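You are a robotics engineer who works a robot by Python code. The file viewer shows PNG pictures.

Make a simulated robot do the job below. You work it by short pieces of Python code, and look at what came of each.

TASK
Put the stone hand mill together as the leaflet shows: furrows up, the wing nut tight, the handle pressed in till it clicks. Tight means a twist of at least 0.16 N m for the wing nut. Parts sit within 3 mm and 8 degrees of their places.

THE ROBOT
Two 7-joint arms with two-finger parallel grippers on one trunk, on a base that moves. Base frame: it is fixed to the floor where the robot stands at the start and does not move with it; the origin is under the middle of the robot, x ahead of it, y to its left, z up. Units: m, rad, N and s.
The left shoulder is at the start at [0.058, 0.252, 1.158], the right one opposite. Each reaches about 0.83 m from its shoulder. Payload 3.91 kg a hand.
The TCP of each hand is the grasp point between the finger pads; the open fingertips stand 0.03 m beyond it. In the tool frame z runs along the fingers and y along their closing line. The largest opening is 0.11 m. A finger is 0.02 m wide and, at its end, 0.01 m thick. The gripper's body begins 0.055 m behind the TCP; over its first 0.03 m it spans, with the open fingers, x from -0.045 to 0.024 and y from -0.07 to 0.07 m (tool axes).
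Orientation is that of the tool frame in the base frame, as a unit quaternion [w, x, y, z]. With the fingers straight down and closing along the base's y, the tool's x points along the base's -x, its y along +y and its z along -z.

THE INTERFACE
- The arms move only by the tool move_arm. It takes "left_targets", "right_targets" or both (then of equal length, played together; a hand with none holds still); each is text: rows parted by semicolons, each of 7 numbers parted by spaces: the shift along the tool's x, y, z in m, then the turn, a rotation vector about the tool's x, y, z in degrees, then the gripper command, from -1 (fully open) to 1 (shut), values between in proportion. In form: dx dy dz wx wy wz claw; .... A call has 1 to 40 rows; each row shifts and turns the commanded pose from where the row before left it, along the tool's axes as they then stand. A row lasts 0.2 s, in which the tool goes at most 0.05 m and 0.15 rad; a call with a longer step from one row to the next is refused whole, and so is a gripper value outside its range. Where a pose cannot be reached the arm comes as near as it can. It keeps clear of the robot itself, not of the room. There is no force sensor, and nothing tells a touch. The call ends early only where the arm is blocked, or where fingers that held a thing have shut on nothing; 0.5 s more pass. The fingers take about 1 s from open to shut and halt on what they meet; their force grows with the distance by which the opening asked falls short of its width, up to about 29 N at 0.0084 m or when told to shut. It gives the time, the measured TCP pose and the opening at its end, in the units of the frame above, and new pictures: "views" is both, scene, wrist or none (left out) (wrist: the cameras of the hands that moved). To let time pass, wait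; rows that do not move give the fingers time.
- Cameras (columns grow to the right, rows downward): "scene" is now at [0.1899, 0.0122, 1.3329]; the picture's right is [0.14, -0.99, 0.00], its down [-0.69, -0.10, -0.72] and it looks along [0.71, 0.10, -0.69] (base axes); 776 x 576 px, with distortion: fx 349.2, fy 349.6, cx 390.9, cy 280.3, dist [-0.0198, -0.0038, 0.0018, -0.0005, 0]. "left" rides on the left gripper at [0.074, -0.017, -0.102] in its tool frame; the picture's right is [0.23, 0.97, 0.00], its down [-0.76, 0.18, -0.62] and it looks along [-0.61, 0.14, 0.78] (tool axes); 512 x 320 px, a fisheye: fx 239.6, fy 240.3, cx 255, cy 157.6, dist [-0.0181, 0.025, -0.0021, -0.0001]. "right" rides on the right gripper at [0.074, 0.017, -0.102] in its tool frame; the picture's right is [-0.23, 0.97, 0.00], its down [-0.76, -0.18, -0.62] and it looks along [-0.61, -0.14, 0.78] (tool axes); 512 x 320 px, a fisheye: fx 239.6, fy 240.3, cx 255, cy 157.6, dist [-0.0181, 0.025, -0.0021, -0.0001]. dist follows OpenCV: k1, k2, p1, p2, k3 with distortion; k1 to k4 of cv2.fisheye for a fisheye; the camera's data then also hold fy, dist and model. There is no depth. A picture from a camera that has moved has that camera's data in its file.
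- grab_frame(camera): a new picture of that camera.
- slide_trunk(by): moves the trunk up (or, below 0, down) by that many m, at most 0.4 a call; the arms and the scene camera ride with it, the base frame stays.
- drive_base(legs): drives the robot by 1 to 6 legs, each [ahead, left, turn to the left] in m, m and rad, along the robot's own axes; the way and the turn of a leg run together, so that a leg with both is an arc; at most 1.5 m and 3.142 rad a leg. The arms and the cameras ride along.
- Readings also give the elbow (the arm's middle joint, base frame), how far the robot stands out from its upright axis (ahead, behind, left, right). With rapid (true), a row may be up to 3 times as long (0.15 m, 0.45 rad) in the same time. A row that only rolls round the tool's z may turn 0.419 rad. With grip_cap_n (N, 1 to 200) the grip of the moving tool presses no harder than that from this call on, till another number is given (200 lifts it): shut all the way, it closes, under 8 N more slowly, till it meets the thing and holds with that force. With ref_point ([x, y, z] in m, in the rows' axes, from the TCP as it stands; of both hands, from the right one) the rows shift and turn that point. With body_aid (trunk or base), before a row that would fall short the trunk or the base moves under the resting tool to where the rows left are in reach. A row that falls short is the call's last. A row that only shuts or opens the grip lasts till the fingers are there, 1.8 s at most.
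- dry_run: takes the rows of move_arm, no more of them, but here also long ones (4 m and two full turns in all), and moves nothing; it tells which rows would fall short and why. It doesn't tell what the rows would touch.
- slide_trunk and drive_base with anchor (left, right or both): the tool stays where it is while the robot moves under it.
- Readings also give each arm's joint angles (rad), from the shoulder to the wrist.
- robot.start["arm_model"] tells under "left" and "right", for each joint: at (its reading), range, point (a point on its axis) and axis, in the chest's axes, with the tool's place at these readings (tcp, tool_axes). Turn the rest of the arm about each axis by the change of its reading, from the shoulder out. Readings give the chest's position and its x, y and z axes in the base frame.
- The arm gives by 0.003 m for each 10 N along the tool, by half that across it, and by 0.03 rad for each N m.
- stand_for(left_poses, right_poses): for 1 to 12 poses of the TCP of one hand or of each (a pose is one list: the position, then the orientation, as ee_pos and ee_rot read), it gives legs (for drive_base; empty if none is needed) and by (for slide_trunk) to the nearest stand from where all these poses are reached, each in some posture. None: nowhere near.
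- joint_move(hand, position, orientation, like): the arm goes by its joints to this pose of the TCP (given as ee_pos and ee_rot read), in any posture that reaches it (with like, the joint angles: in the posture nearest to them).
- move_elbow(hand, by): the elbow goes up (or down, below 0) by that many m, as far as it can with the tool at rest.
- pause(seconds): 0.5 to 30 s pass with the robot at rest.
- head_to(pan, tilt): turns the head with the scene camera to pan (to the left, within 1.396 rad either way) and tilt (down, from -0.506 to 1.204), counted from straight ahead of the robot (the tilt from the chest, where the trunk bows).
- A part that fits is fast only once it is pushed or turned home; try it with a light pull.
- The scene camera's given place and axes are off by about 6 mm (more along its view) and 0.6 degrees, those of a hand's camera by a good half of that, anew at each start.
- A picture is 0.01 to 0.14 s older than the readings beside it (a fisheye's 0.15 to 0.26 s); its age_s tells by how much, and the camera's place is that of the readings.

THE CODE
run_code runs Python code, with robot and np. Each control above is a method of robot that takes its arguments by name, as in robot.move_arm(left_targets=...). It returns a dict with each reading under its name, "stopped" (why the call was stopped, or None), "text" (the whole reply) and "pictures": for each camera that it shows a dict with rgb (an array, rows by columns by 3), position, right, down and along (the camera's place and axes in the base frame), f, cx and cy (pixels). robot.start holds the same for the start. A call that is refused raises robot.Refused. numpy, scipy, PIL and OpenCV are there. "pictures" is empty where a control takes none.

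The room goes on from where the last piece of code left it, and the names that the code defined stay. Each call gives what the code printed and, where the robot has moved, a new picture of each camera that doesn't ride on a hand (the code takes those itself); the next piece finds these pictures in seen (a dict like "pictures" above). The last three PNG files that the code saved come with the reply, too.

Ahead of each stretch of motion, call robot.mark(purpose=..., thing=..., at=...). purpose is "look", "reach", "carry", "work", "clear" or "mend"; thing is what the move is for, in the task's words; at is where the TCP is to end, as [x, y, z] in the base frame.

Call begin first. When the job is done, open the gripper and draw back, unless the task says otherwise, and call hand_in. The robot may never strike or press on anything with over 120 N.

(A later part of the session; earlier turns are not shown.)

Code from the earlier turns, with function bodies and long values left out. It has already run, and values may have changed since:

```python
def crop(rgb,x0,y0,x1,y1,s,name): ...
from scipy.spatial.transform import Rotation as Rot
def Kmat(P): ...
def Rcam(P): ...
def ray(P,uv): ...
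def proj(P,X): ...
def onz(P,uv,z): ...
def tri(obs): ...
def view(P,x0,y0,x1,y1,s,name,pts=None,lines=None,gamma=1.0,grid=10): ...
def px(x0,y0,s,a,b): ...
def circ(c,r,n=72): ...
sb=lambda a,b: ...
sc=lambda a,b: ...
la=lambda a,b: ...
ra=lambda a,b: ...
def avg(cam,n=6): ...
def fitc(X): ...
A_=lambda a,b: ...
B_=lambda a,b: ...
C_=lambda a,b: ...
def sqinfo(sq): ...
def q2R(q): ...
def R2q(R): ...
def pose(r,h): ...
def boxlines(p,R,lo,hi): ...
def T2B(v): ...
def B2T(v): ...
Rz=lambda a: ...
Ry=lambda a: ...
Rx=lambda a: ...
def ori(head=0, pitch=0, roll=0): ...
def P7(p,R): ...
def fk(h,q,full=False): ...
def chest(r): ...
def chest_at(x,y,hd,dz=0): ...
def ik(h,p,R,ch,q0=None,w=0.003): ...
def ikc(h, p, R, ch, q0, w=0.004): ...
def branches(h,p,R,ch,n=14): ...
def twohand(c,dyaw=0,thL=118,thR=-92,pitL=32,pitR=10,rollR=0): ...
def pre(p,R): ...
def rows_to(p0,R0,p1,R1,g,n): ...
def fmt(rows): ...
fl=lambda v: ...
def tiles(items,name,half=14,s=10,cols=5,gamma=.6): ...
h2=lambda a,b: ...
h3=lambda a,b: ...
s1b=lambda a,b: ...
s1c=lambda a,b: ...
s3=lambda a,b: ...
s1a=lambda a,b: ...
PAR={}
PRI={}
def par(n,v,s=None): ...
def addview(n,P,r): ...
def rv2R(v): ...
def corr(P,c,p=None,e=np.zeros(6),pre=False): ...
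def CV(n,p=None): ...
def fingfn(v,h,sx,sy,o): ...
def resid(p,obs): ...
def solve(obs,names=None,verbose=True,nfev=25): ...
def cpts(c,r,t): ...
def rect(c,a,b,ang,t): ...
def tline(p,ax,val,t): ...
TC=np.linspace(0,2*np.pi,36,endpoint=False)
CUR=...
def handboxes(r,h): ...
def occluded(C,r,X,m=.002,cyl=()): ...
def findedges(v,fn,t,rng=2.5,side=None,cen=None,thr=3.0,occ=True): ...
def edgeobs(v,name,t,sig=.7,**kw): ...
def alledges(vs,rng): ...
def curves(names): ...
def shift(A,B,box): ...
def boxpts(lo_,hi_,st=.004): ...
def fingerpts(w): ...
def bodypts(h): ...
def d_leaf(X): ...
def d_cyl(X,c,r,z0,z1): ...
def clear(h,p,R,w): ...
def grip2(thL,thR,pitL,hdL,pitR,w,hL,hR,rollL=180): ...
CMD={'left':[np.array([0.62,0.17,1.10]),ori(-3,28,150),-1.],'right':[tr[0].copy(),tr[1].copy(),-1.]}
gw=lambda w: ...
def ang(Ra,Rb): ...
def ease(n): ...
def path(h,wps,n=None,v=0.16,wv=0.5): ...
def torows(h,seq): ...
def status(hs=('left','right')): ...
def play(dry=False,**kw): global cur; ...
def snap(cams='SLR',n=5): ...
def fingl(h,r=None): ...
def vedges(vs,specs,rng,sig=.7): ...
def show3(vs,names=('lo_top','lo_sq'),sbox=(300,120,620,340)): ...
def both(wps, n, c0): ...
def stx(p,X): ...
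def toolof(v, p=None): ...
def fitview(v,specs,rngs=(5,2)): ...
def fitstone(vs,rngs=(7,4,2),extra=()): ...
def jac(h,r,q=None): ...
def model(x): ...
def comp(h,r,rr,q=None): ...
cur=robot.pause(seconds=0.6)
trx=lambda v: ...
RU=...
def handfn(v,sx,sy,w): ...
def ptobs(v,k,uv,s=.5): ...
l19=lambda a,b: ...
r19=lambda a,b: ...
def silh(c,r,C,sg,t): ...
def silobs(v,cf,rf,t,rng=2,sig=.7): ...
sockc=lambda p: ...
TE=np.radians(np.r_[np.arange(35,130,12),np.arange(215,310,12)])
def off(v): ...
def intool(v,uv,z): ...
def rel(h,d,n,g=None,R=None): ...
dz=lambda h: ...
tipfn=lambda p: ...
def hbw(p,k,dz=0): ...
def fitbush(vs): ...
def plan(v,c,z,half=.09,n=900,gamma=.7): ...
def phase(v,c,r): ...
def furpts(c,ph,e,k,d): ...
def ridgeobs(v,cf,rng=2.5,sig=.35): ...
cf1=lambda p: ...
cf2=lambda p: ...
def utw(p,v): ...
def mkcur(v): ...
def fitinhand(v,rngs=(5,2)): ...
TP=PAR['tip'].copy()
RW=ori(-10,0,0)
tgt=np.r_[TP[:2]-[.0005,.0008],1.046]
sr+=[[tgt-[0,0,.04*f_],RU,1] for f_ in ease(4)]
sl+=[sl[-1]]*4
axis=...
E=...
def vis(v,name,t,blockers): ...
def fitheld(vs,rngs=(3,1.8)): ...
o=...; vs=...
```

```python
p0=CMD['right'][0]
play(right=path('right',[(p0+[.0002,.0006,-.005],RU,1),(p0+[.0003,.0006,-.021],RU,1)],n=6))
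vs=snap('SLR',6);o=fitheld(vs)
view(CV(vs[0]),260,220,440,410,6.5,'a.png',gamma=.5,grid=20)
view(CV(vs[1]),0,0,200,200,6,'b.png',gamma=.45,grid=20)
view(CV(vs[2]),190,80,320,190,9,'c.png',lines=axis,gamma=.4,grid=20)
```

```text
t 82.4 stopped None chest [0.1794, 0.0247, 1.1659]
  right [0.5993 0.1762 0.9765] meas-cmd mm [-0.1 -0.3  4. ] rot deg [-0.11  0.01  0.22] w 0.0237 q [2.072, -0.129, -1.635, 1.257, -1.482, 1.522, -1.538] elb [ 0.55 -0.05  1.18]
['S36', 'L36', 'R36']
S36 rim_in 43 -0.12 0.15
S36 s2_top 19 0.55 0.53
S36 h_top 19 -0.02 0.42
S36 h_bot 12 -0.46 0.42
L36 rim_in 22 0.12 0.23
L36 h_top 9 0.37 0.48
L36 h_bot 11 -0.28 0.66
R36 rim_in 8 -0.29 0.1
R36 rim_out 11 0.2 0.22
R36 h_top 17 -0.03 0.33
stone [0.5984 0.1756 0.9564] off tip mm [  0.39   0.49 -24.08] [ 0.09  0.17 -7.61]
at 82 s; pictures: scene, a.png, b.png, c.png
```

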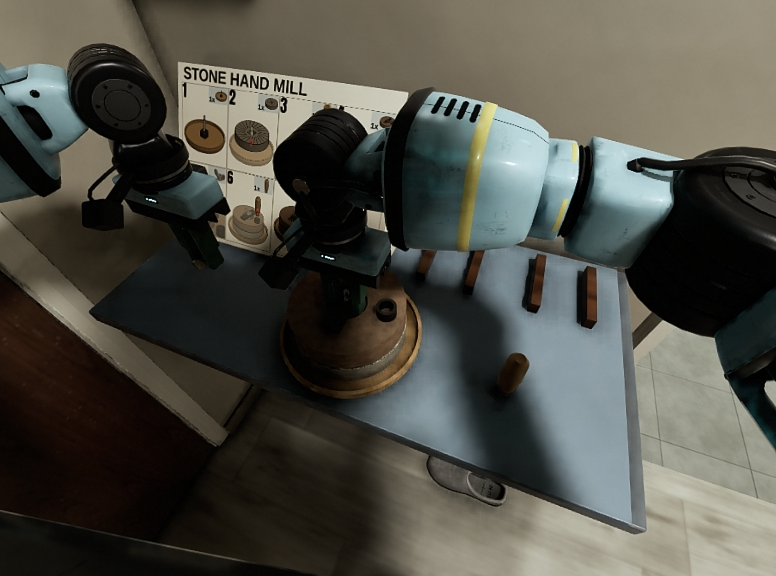

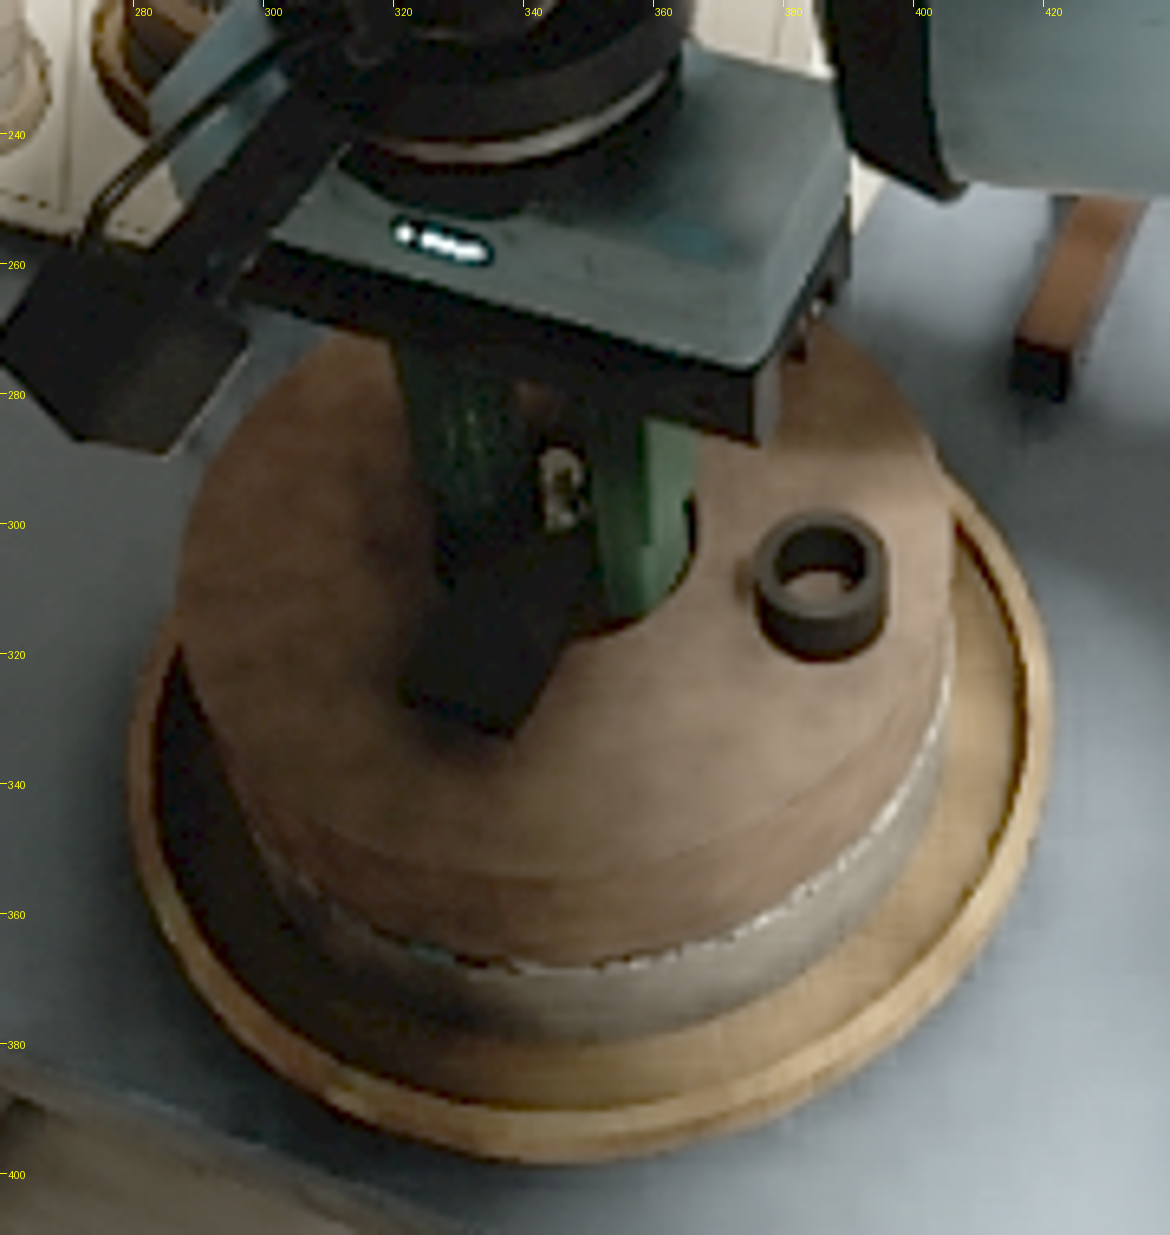

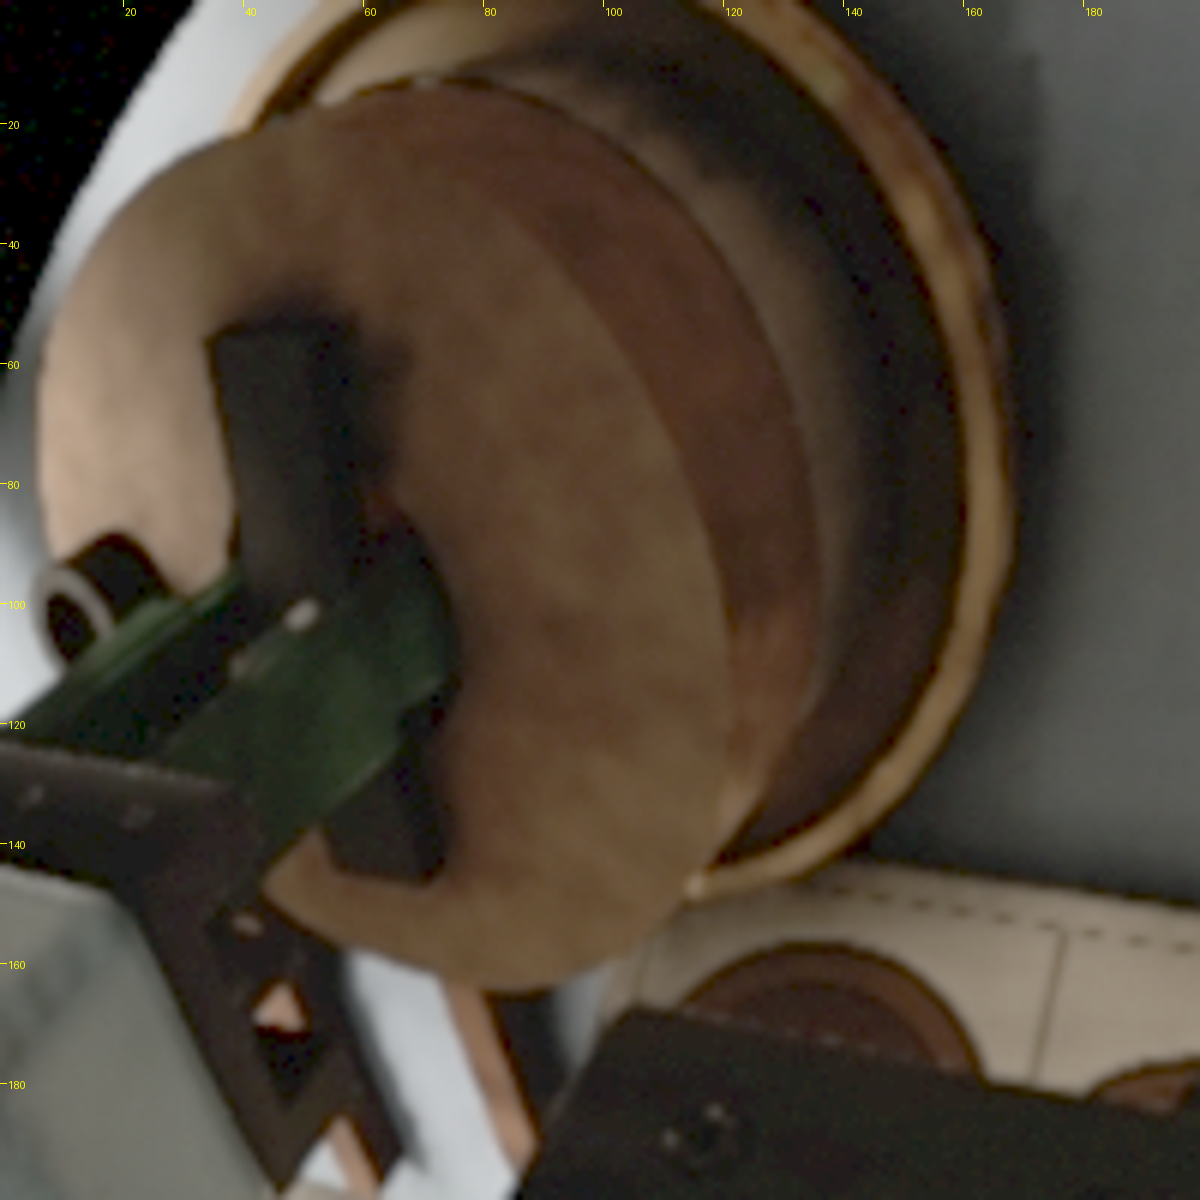

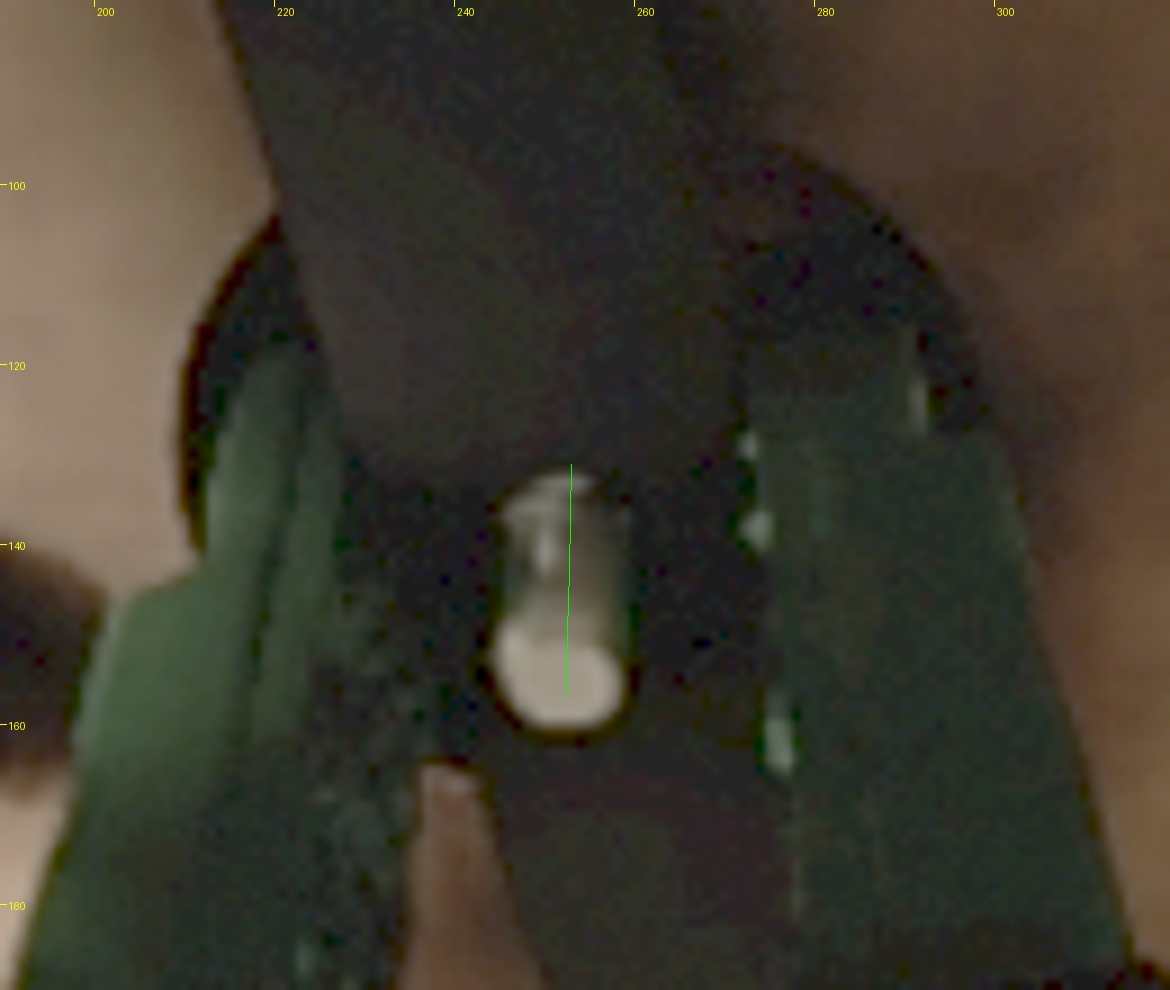

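```python
robot.mark(purpose='clear',thing='upper stone',at=fl([*TP[:2],1.03]))
p0=CMD['right'][0]+[0,0,.003]
play(right=[[p0,RU,1],[p0,RU,gw(.029)]])
if cur['right_gripper_width']>.026:
    HP=PAR['htop'].copy()
    sr=path('right',[(p0+[0,0,.025],RU,gw(.029)),(p0+[0,-.003,.05],RU,gw(.029)),([.58,.09,1.04],RU,gw(.045)),([*HP[:2],1.02],RU,gw(.05))],n=12)
    robot.mark(purpose='reach',thing='handle',at=fl([*HP[:2],.93]))
    play(right=sr)
    hd=lambda a:ori(a,0,180)
    sl=path('left',[([.598,.26,1.03],hd(225),1),(np.r_[TP[:2]-[.001,.001],1.022],hd(268),1)],n=15)
    if play(dry=True,left=sl):
        robot.mark(purpose='carry',thing='wing nut',at=fl([*TP[:2],1.01]))
        play(left=sl);vs=snap('SLR',6)
        axis=[np.linspace([*TP[:2],.9635],TP,5)]
        view(CV(vs[0]),300,240,400,340,11,'a.png',lines=axis,gamma=.5)
        view(CV(vs[1]),200,70,310,170,11,'b.png',lines=axis,gamma=.5)
        view(CV(vs[2]),200,0,512,200,5,'c.png',lines=axis,gamma=.5,grid=20)
```

```text
t 84.1 stopped None chest [0.1796, 0.0244, 1.1654]
  right [0.6005 0.1775 0.9755] meas-cmd mm [1.1 1.  0. ] rot deg [-0.1   0.24  0.22] w 0.0291 q [2.07, -0.133, -1.635, 1.244, -1.48, 1.525, -1.546] elb [ 0.55 -0.05  1.18]
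t 87.0 stopped None chest [0.1787, 0.0235, 1.1655]
  right [ 0.559  -0.05    1.0186] meas-cmd mm [ 0.2 -0.2 -1.4] rot deg [-0.12 -0.11  0.22] w 0.05 q [2.162, 0.574, -1.583, 2.04, -1.422, 1.578, -1.454] elb [ 0.57 -0.28  1.2 ]
dry: every row is in reach
t 91.1 stopped None chest [0.1795, 0.0239, 1.1667]
  left [0.5954 0.1744 1.0234] meas-cmd mm [-1.6  0.3  1.4] rot deg [ 0.08 -0.08 -0.11] w 0.0167 q [2.332, 0.531, -1.82, 1.838, 1.826, -1.424, 2.704] elb [0.39 0.5  1.25]
['S37', 'L37', 'R37']
at 91 s; pictures: scene, a.png, b.png, c.png
```

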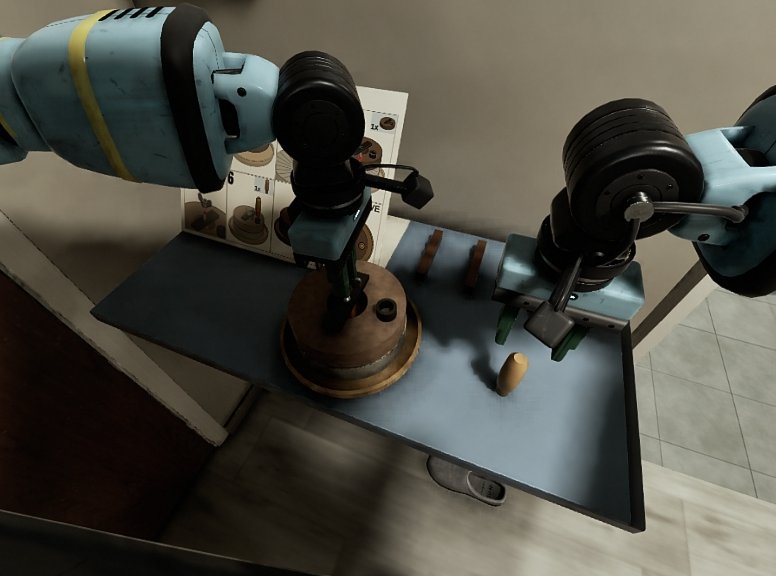

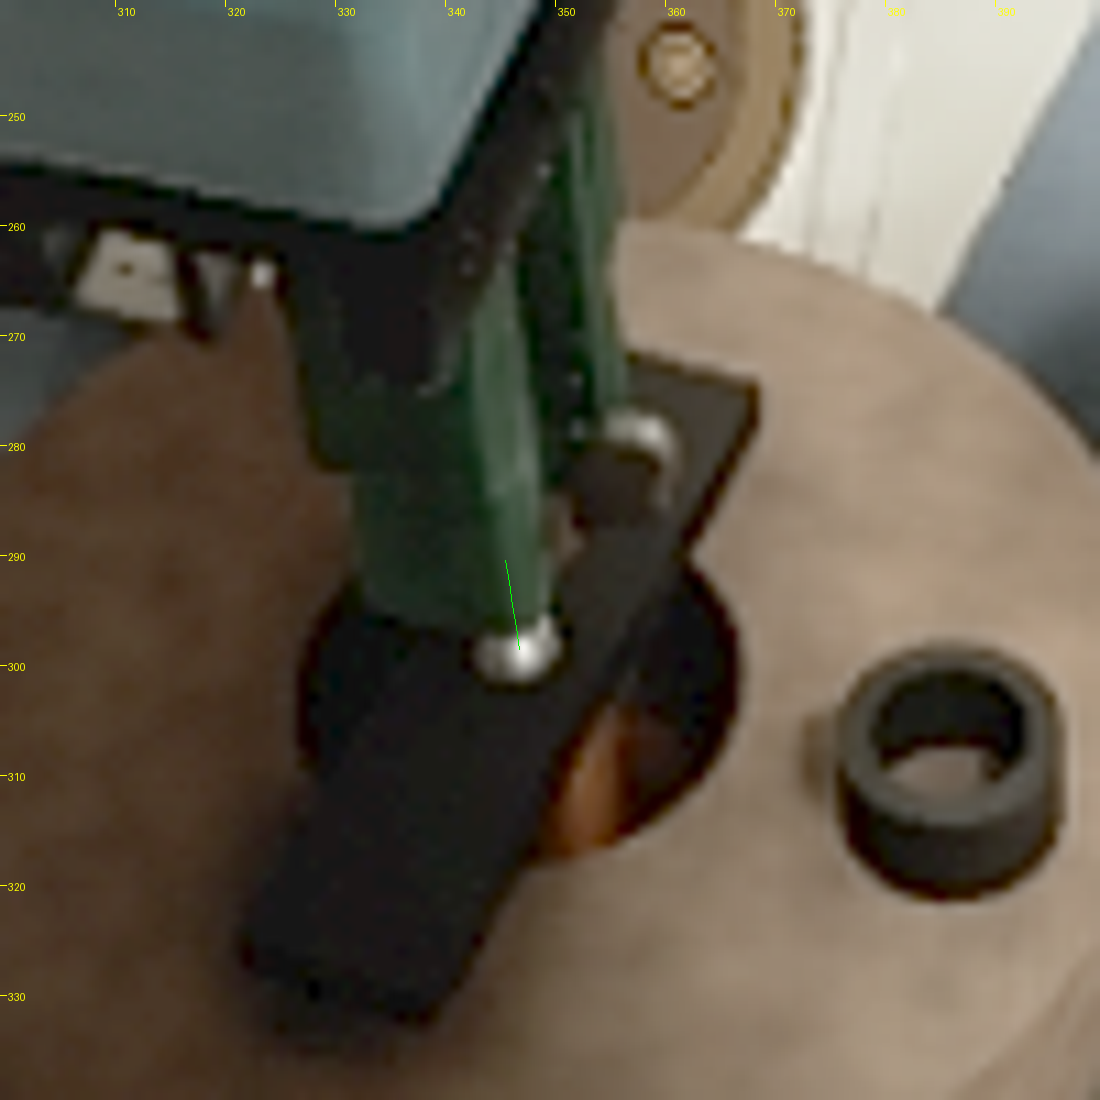

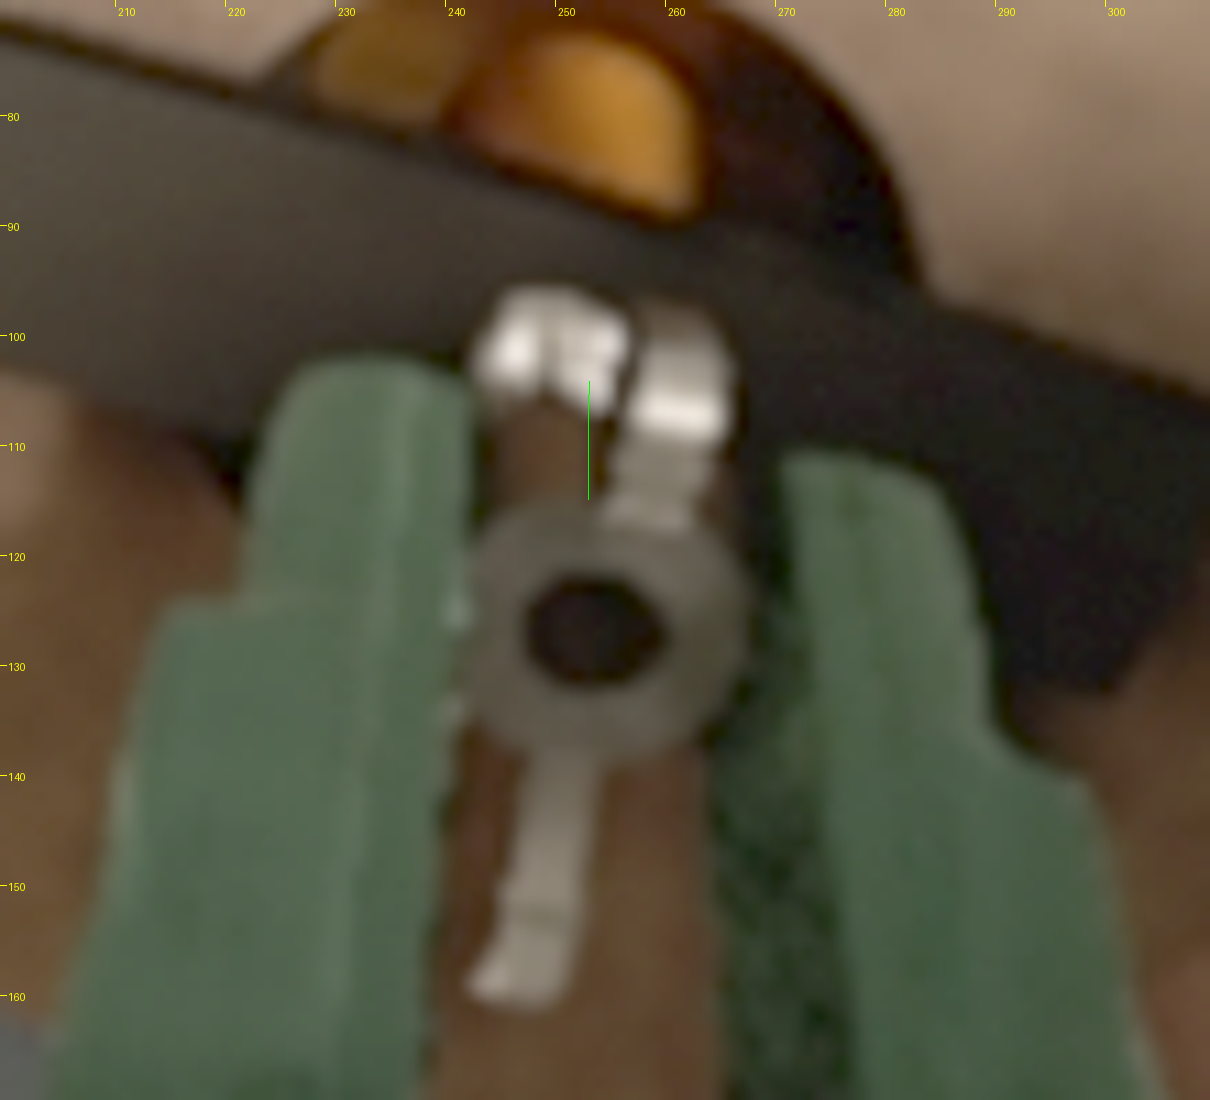

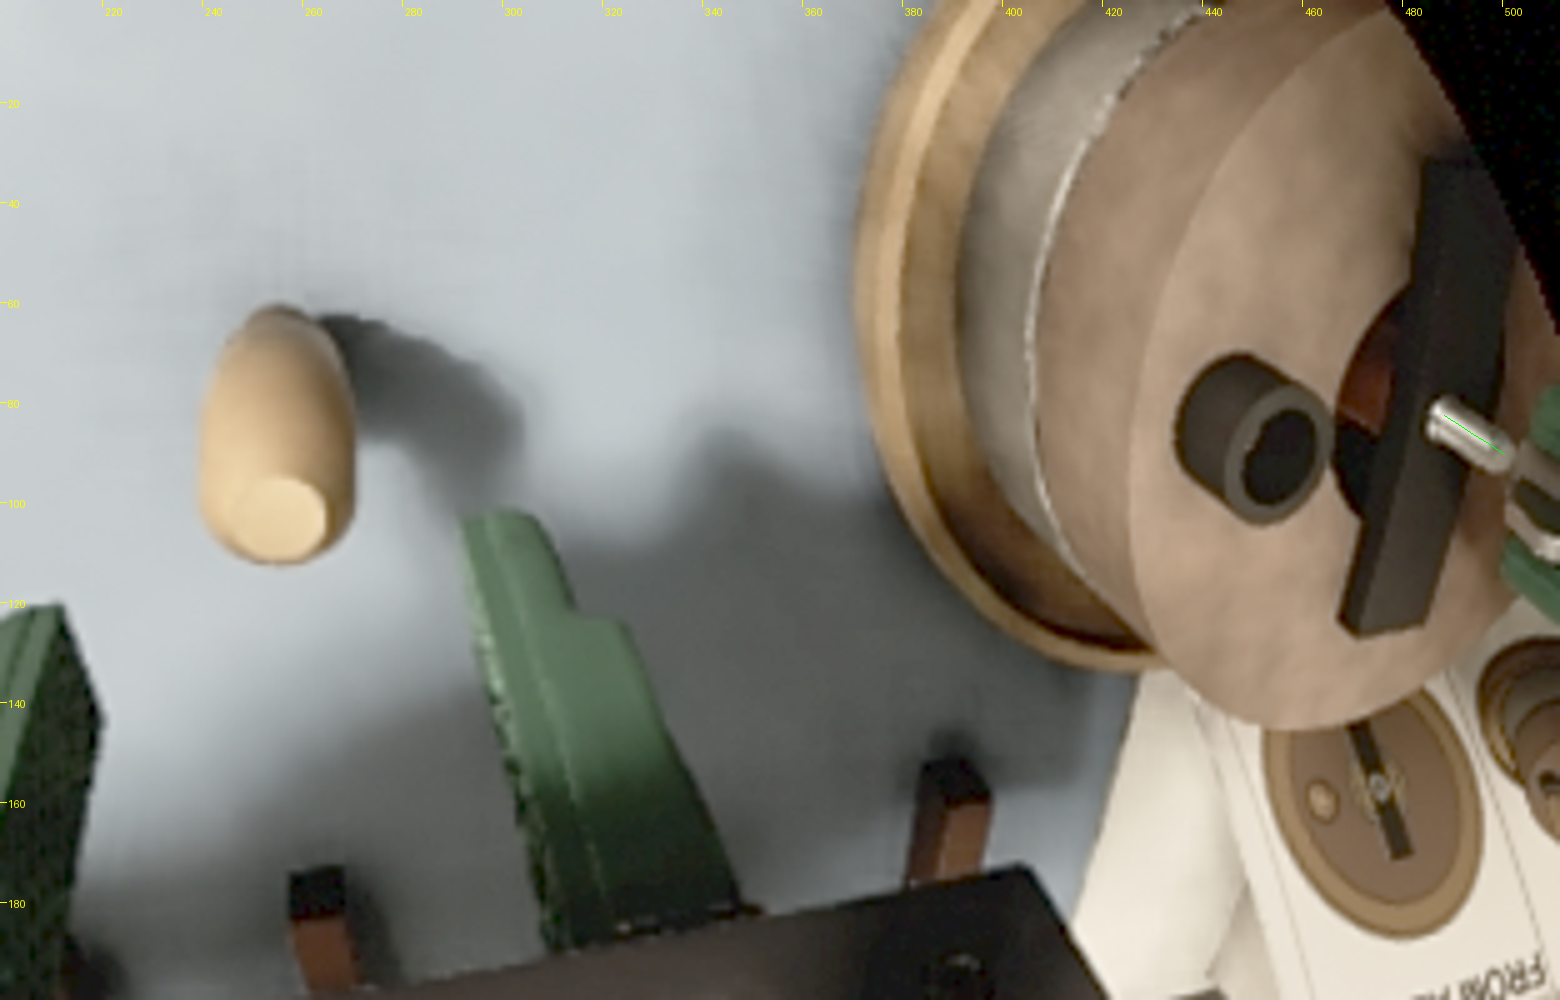

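```python
par('u2',[0.5984,0.1756,0.9564,np.radians(-7.6)],[.001,.001,.001,.2])
def u2w(p,X): return p['u2'][:3]+X@rv2R([0,0,p['u2'][3]]).T
CUR['u_top']=lambda p,t:u2w(p,cpts([0,0,0],p['up'][3],t));CUR['u_eye']=lambda p,t:u2w(p,cpts([0,0,0],p['eye'][0],t))
CUR['u_sq']=lambda p,t:u2w(p,rect([0,0,p['up'][5]],p['up'][7],p['up'][6],0,t));CUR['u_sqb']=lambda p,t:u2w(p,rect([0,0,0],p['up'][7],p['up'][6],0,t))
CUR['u_sot']=lambda p,t:u2w(p,cpts([0,-p['sock'][0],p['sock'][1]],p['sock'][2],t));CUR['u_sob']=lambda p,t:u2w(p,cpts([0,-p['sock'][0],0],p['sock'][2],t));CUR['u_soi']=lambda p,t:u2w(p,cpts([0,-p['sock'][0],p['sock'][1]],p['sock'][3],t))
TB=np.array([.06,.14,.22,.78,.86,.94,1.3,1.7,2.06,2.14,2.22,2.78,2.86,2.94,3.3,3.7])
uspec=[('u_top',TC,None),('u_eye',TE,None),('u_sq',TB,-1),('u_sqb',TB,1),('u_sot',TC[::2],-1),('u_sob',TC[::2],1),('u_soi',TC[::2],None)]
def millobs(vs,rng,spec=None):
    E=[];bl=[(PAR['u2'],.083,.89,.957)]
    for v in vs:
        E+=vedges([v],spec or uspec,rng if v[0]!='S' else min(rng,2));t=vis(v,'rim_in',TC,bl)
        if len(t): E+=edgeobs(v,'rim_in',t,rng=min(rng,2),sig=1.,thr=4)
    return E
def fitmill(vs,names=(),rngs=(5,3,1.8),spec=None):
    for v in vs: PRI['v_'+v]=(np.zeros(6),np.array([.0009]*3+[.0015]*3))
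    for rng in rngs: solve(millobs(vs,rng,spec),names=list(names)+['v_'+v for v in vs],verbose=False)
fitmill(vs,['u2','sock']);print(PAR['u2'],np.degrees(PAR['u2'][3]),PAR['sock'])
nt=intool(vs[1],px(200,70,11,594,630),.022);print('nut in tool',nt)
def nutoff(v):
    o,R=toolof(v);b=o+R@np.r_[nt[:2],.032];print(v,'tool',o,'nut bottom - tip mm',((b-TP)*1e3).round(2),'tilt',np.degrees(R[:2,2]).round(2));return b-TP
d=nutoff(vs[1])
un=['u_top','u_eye','u_sq','u_sot','u_soi']
view(CV(vs[1]),130,0,380,200,5.5,'b.png',lines=axis+curves(un),gamma=.5)
view(CV(vs[2]),400,40,512,150,10,'c.png',lines=axis+curves(un),gamma=.5)
```

```text
[ 0.5989  0.176   0.9561 -0.1332] -7.630255703727283 [0.057  0.0159 0.0133 0.0092]
nut in tool [-0.0001 -0.0003  0.022 ]
L37 tool [0.5955 0.1729 1.0235] nut bottom - tip mm [-2.3  -2.19 10.96] tilt [-0.08  0.  ]
at 91 s; pictures: b.png, c.png
```

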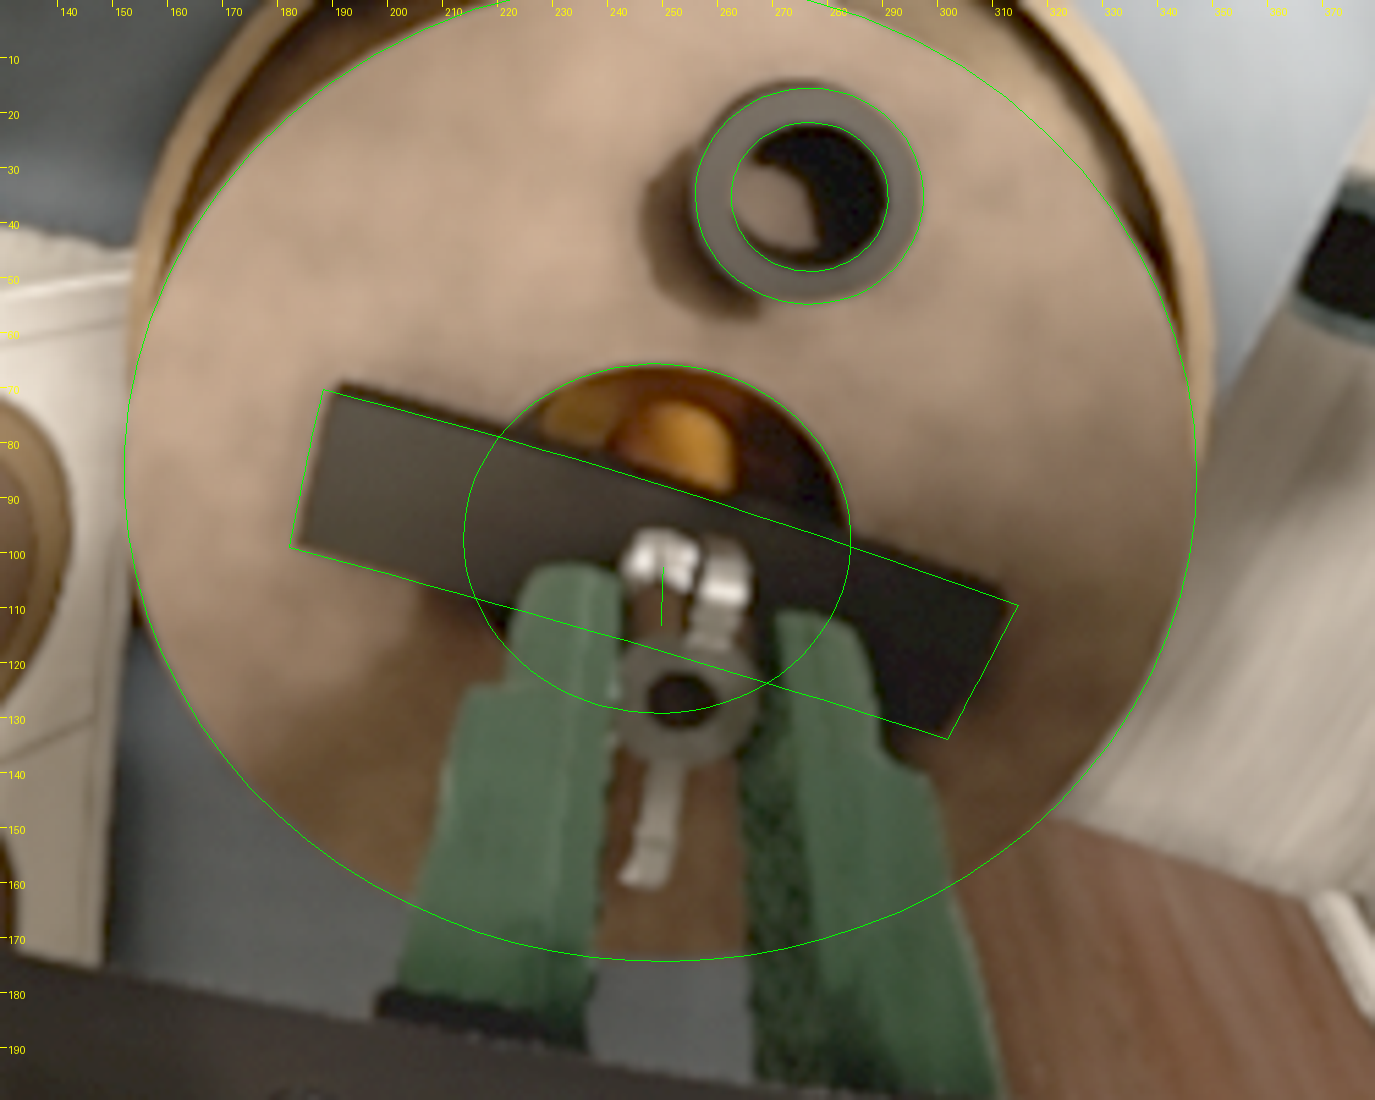

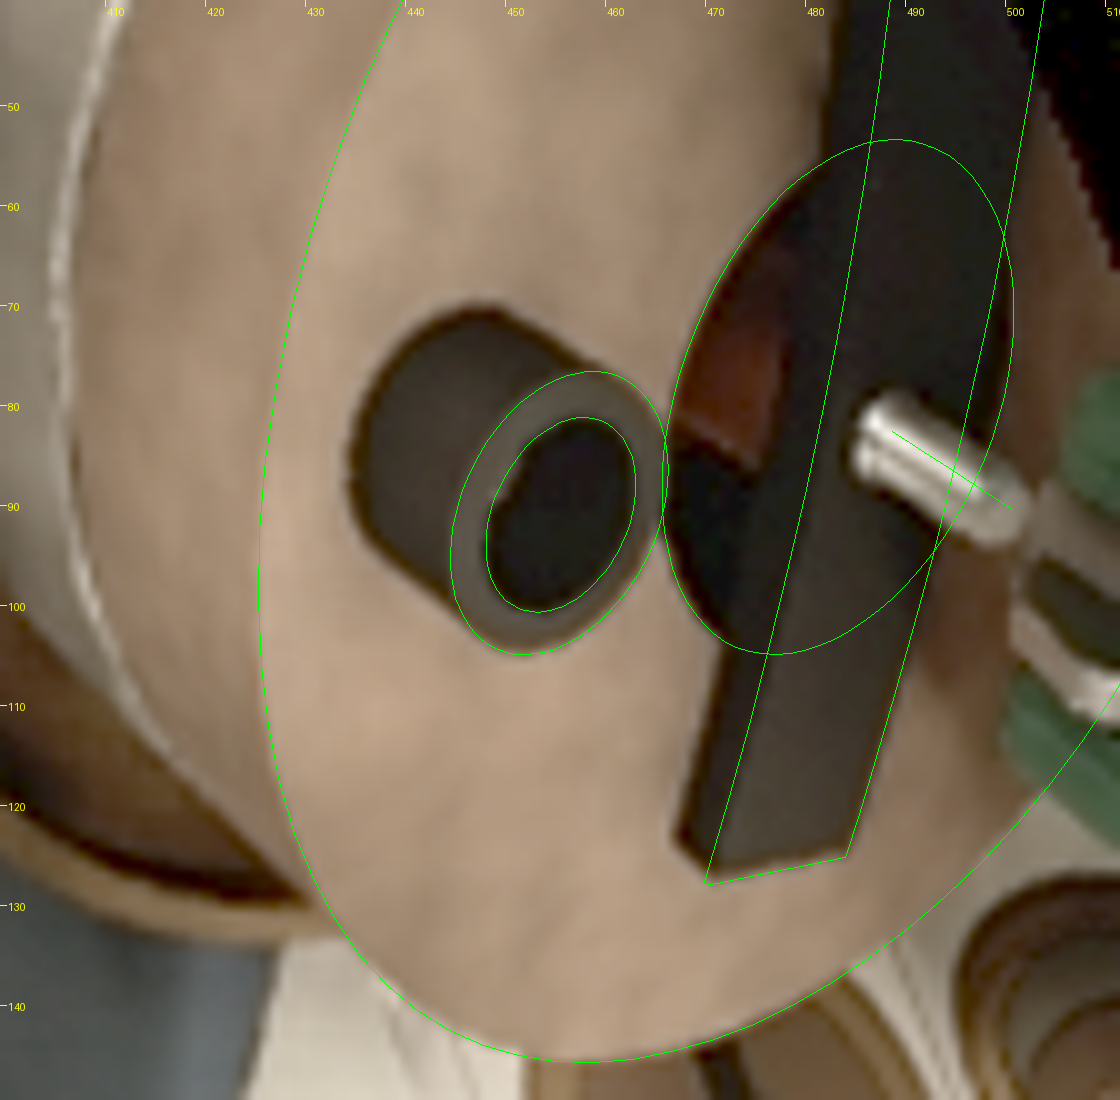

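```python
TP=PAR['tip']+[.0004,0,0]
play(left=rel('left',[.0026,.0021,-.0085],2))
vs=snap('SLR',5);fitmill(vs);d=nutoff(vs[1])
def nutviews(vs):
    view(CV(vs[0]),315,260,385,330,12,'a.png',lines=axis,gamma=.5)
    view(CV(vs[1]),200,70,310,170,9,'b.png',lines=axis,gamma=.5)
    view(CV(vs[2]),455,55,512,125,14,'c.png',lines=axis,gamma=.5)
if np.hypot(*d[:2])<.0011:
    p0=CMD['left'][0];Rl=CMD['left'][1]
    play(left=[[p0+np.r_[-.8*d[:2],z],Rl,1] for z in(-.0012,-.0035,-.006)])
    vs=snap('SLR',5);fitmill(vs);d=nutoff(vs[1])
nutviews(vs)
```

```text
t 91.8 stopped None chest [0.1796, 0.0239, 1.1667]
  left [0.5979 0.1772 1.0129] meas-cmd mm [-1.7  1.  -0.6] rot deg [ 0.    0.   -0.11] w 0.0167 q [2.316, 0.534, -1.829, 1.84, 1.81, -1.412, 2.7] elb [0.39 0.5  1.25]
['S38', 'L38', 'R38']
L38 tool [0.5967 0.1748 1.0159] nut bottom - tip mm [-1.47 -0.32  3.38] tilt [-0.04 -0.04]
at 92 s; pictures: scene, a.png, b.png, c.png
```

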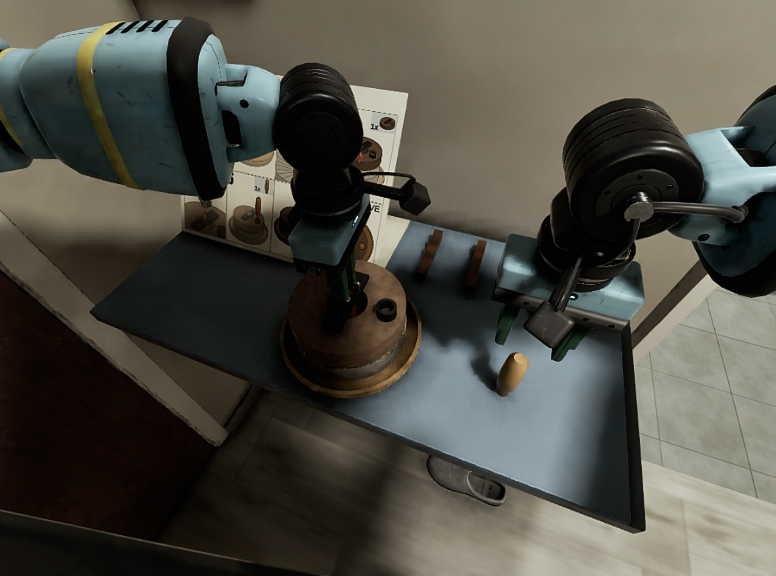

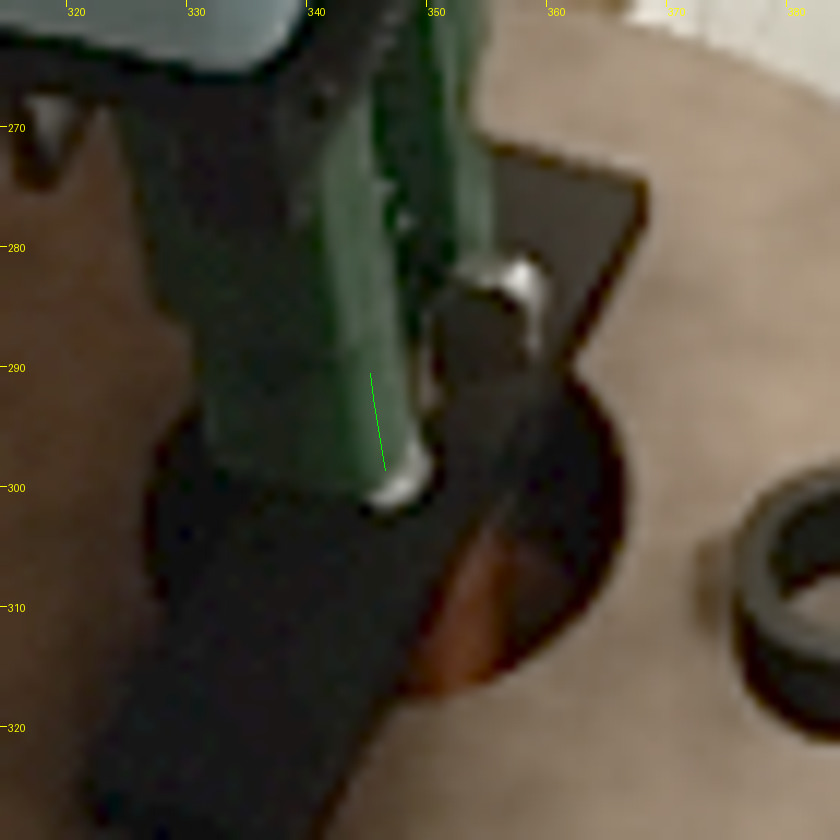

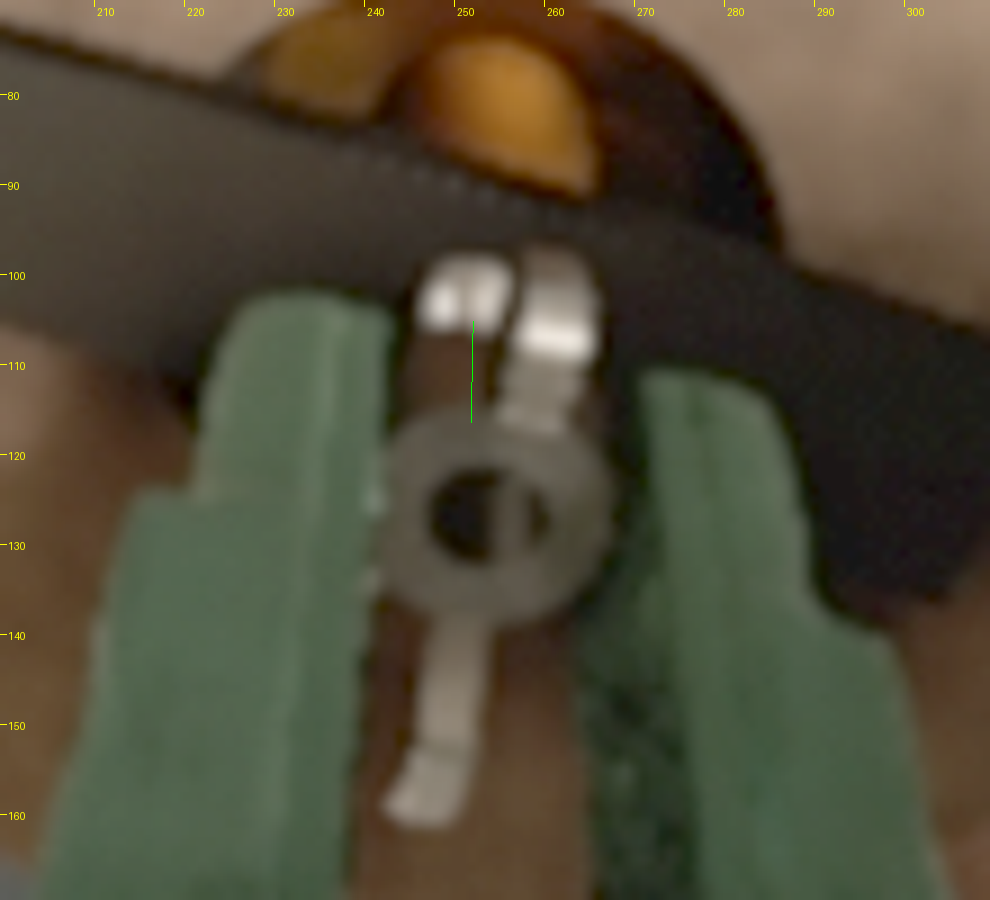

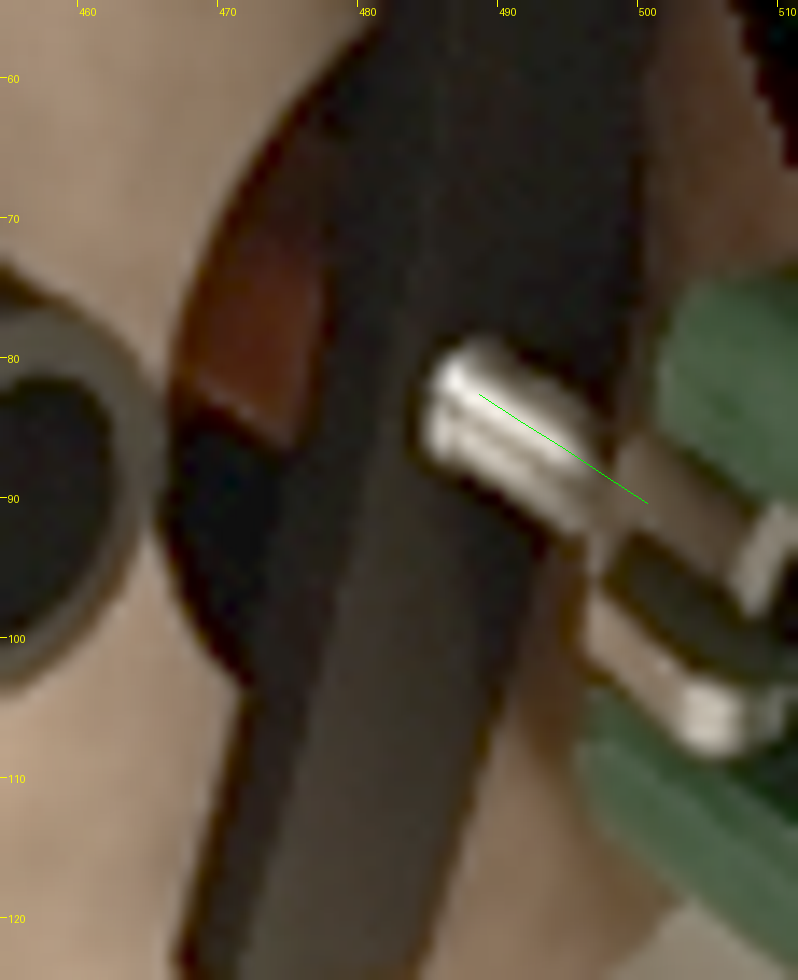

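```python
p0=CMD['left'][0];Rl=CMD['left'][1]
play(left=[[p0+[.0016,.0003,z],Rl,1] for z in(-.001,-.0035,-.0065)])
vs=snap('SLR',5);fitmill(vs);d=nutoff(vs[1]);nutviews(vs)
```

```text
t 92.7 stopped None chest [0.1784, 0.0241, 1.1669]
  left [0.5987 0.1755 1.0088] meas-cmd mm [-2.5 -1.   1.8] rot deg [-0.08  0.24 -0.11] w 0.0167 q [2.306, 0.531, -1.833, 1.829, 1.805, -1.408, 2.693] elb [0.39 0.5  1.24]
['S39', 'L39', 'R39']
L39 tool [0.599  0.1749 1.0097] nut bottom - tip mm [ 0.76 -0.18 -2.81] tilt [-0.25 -0.04]
at 93 s; pictures: scene, a.png, b.png, c.png
```

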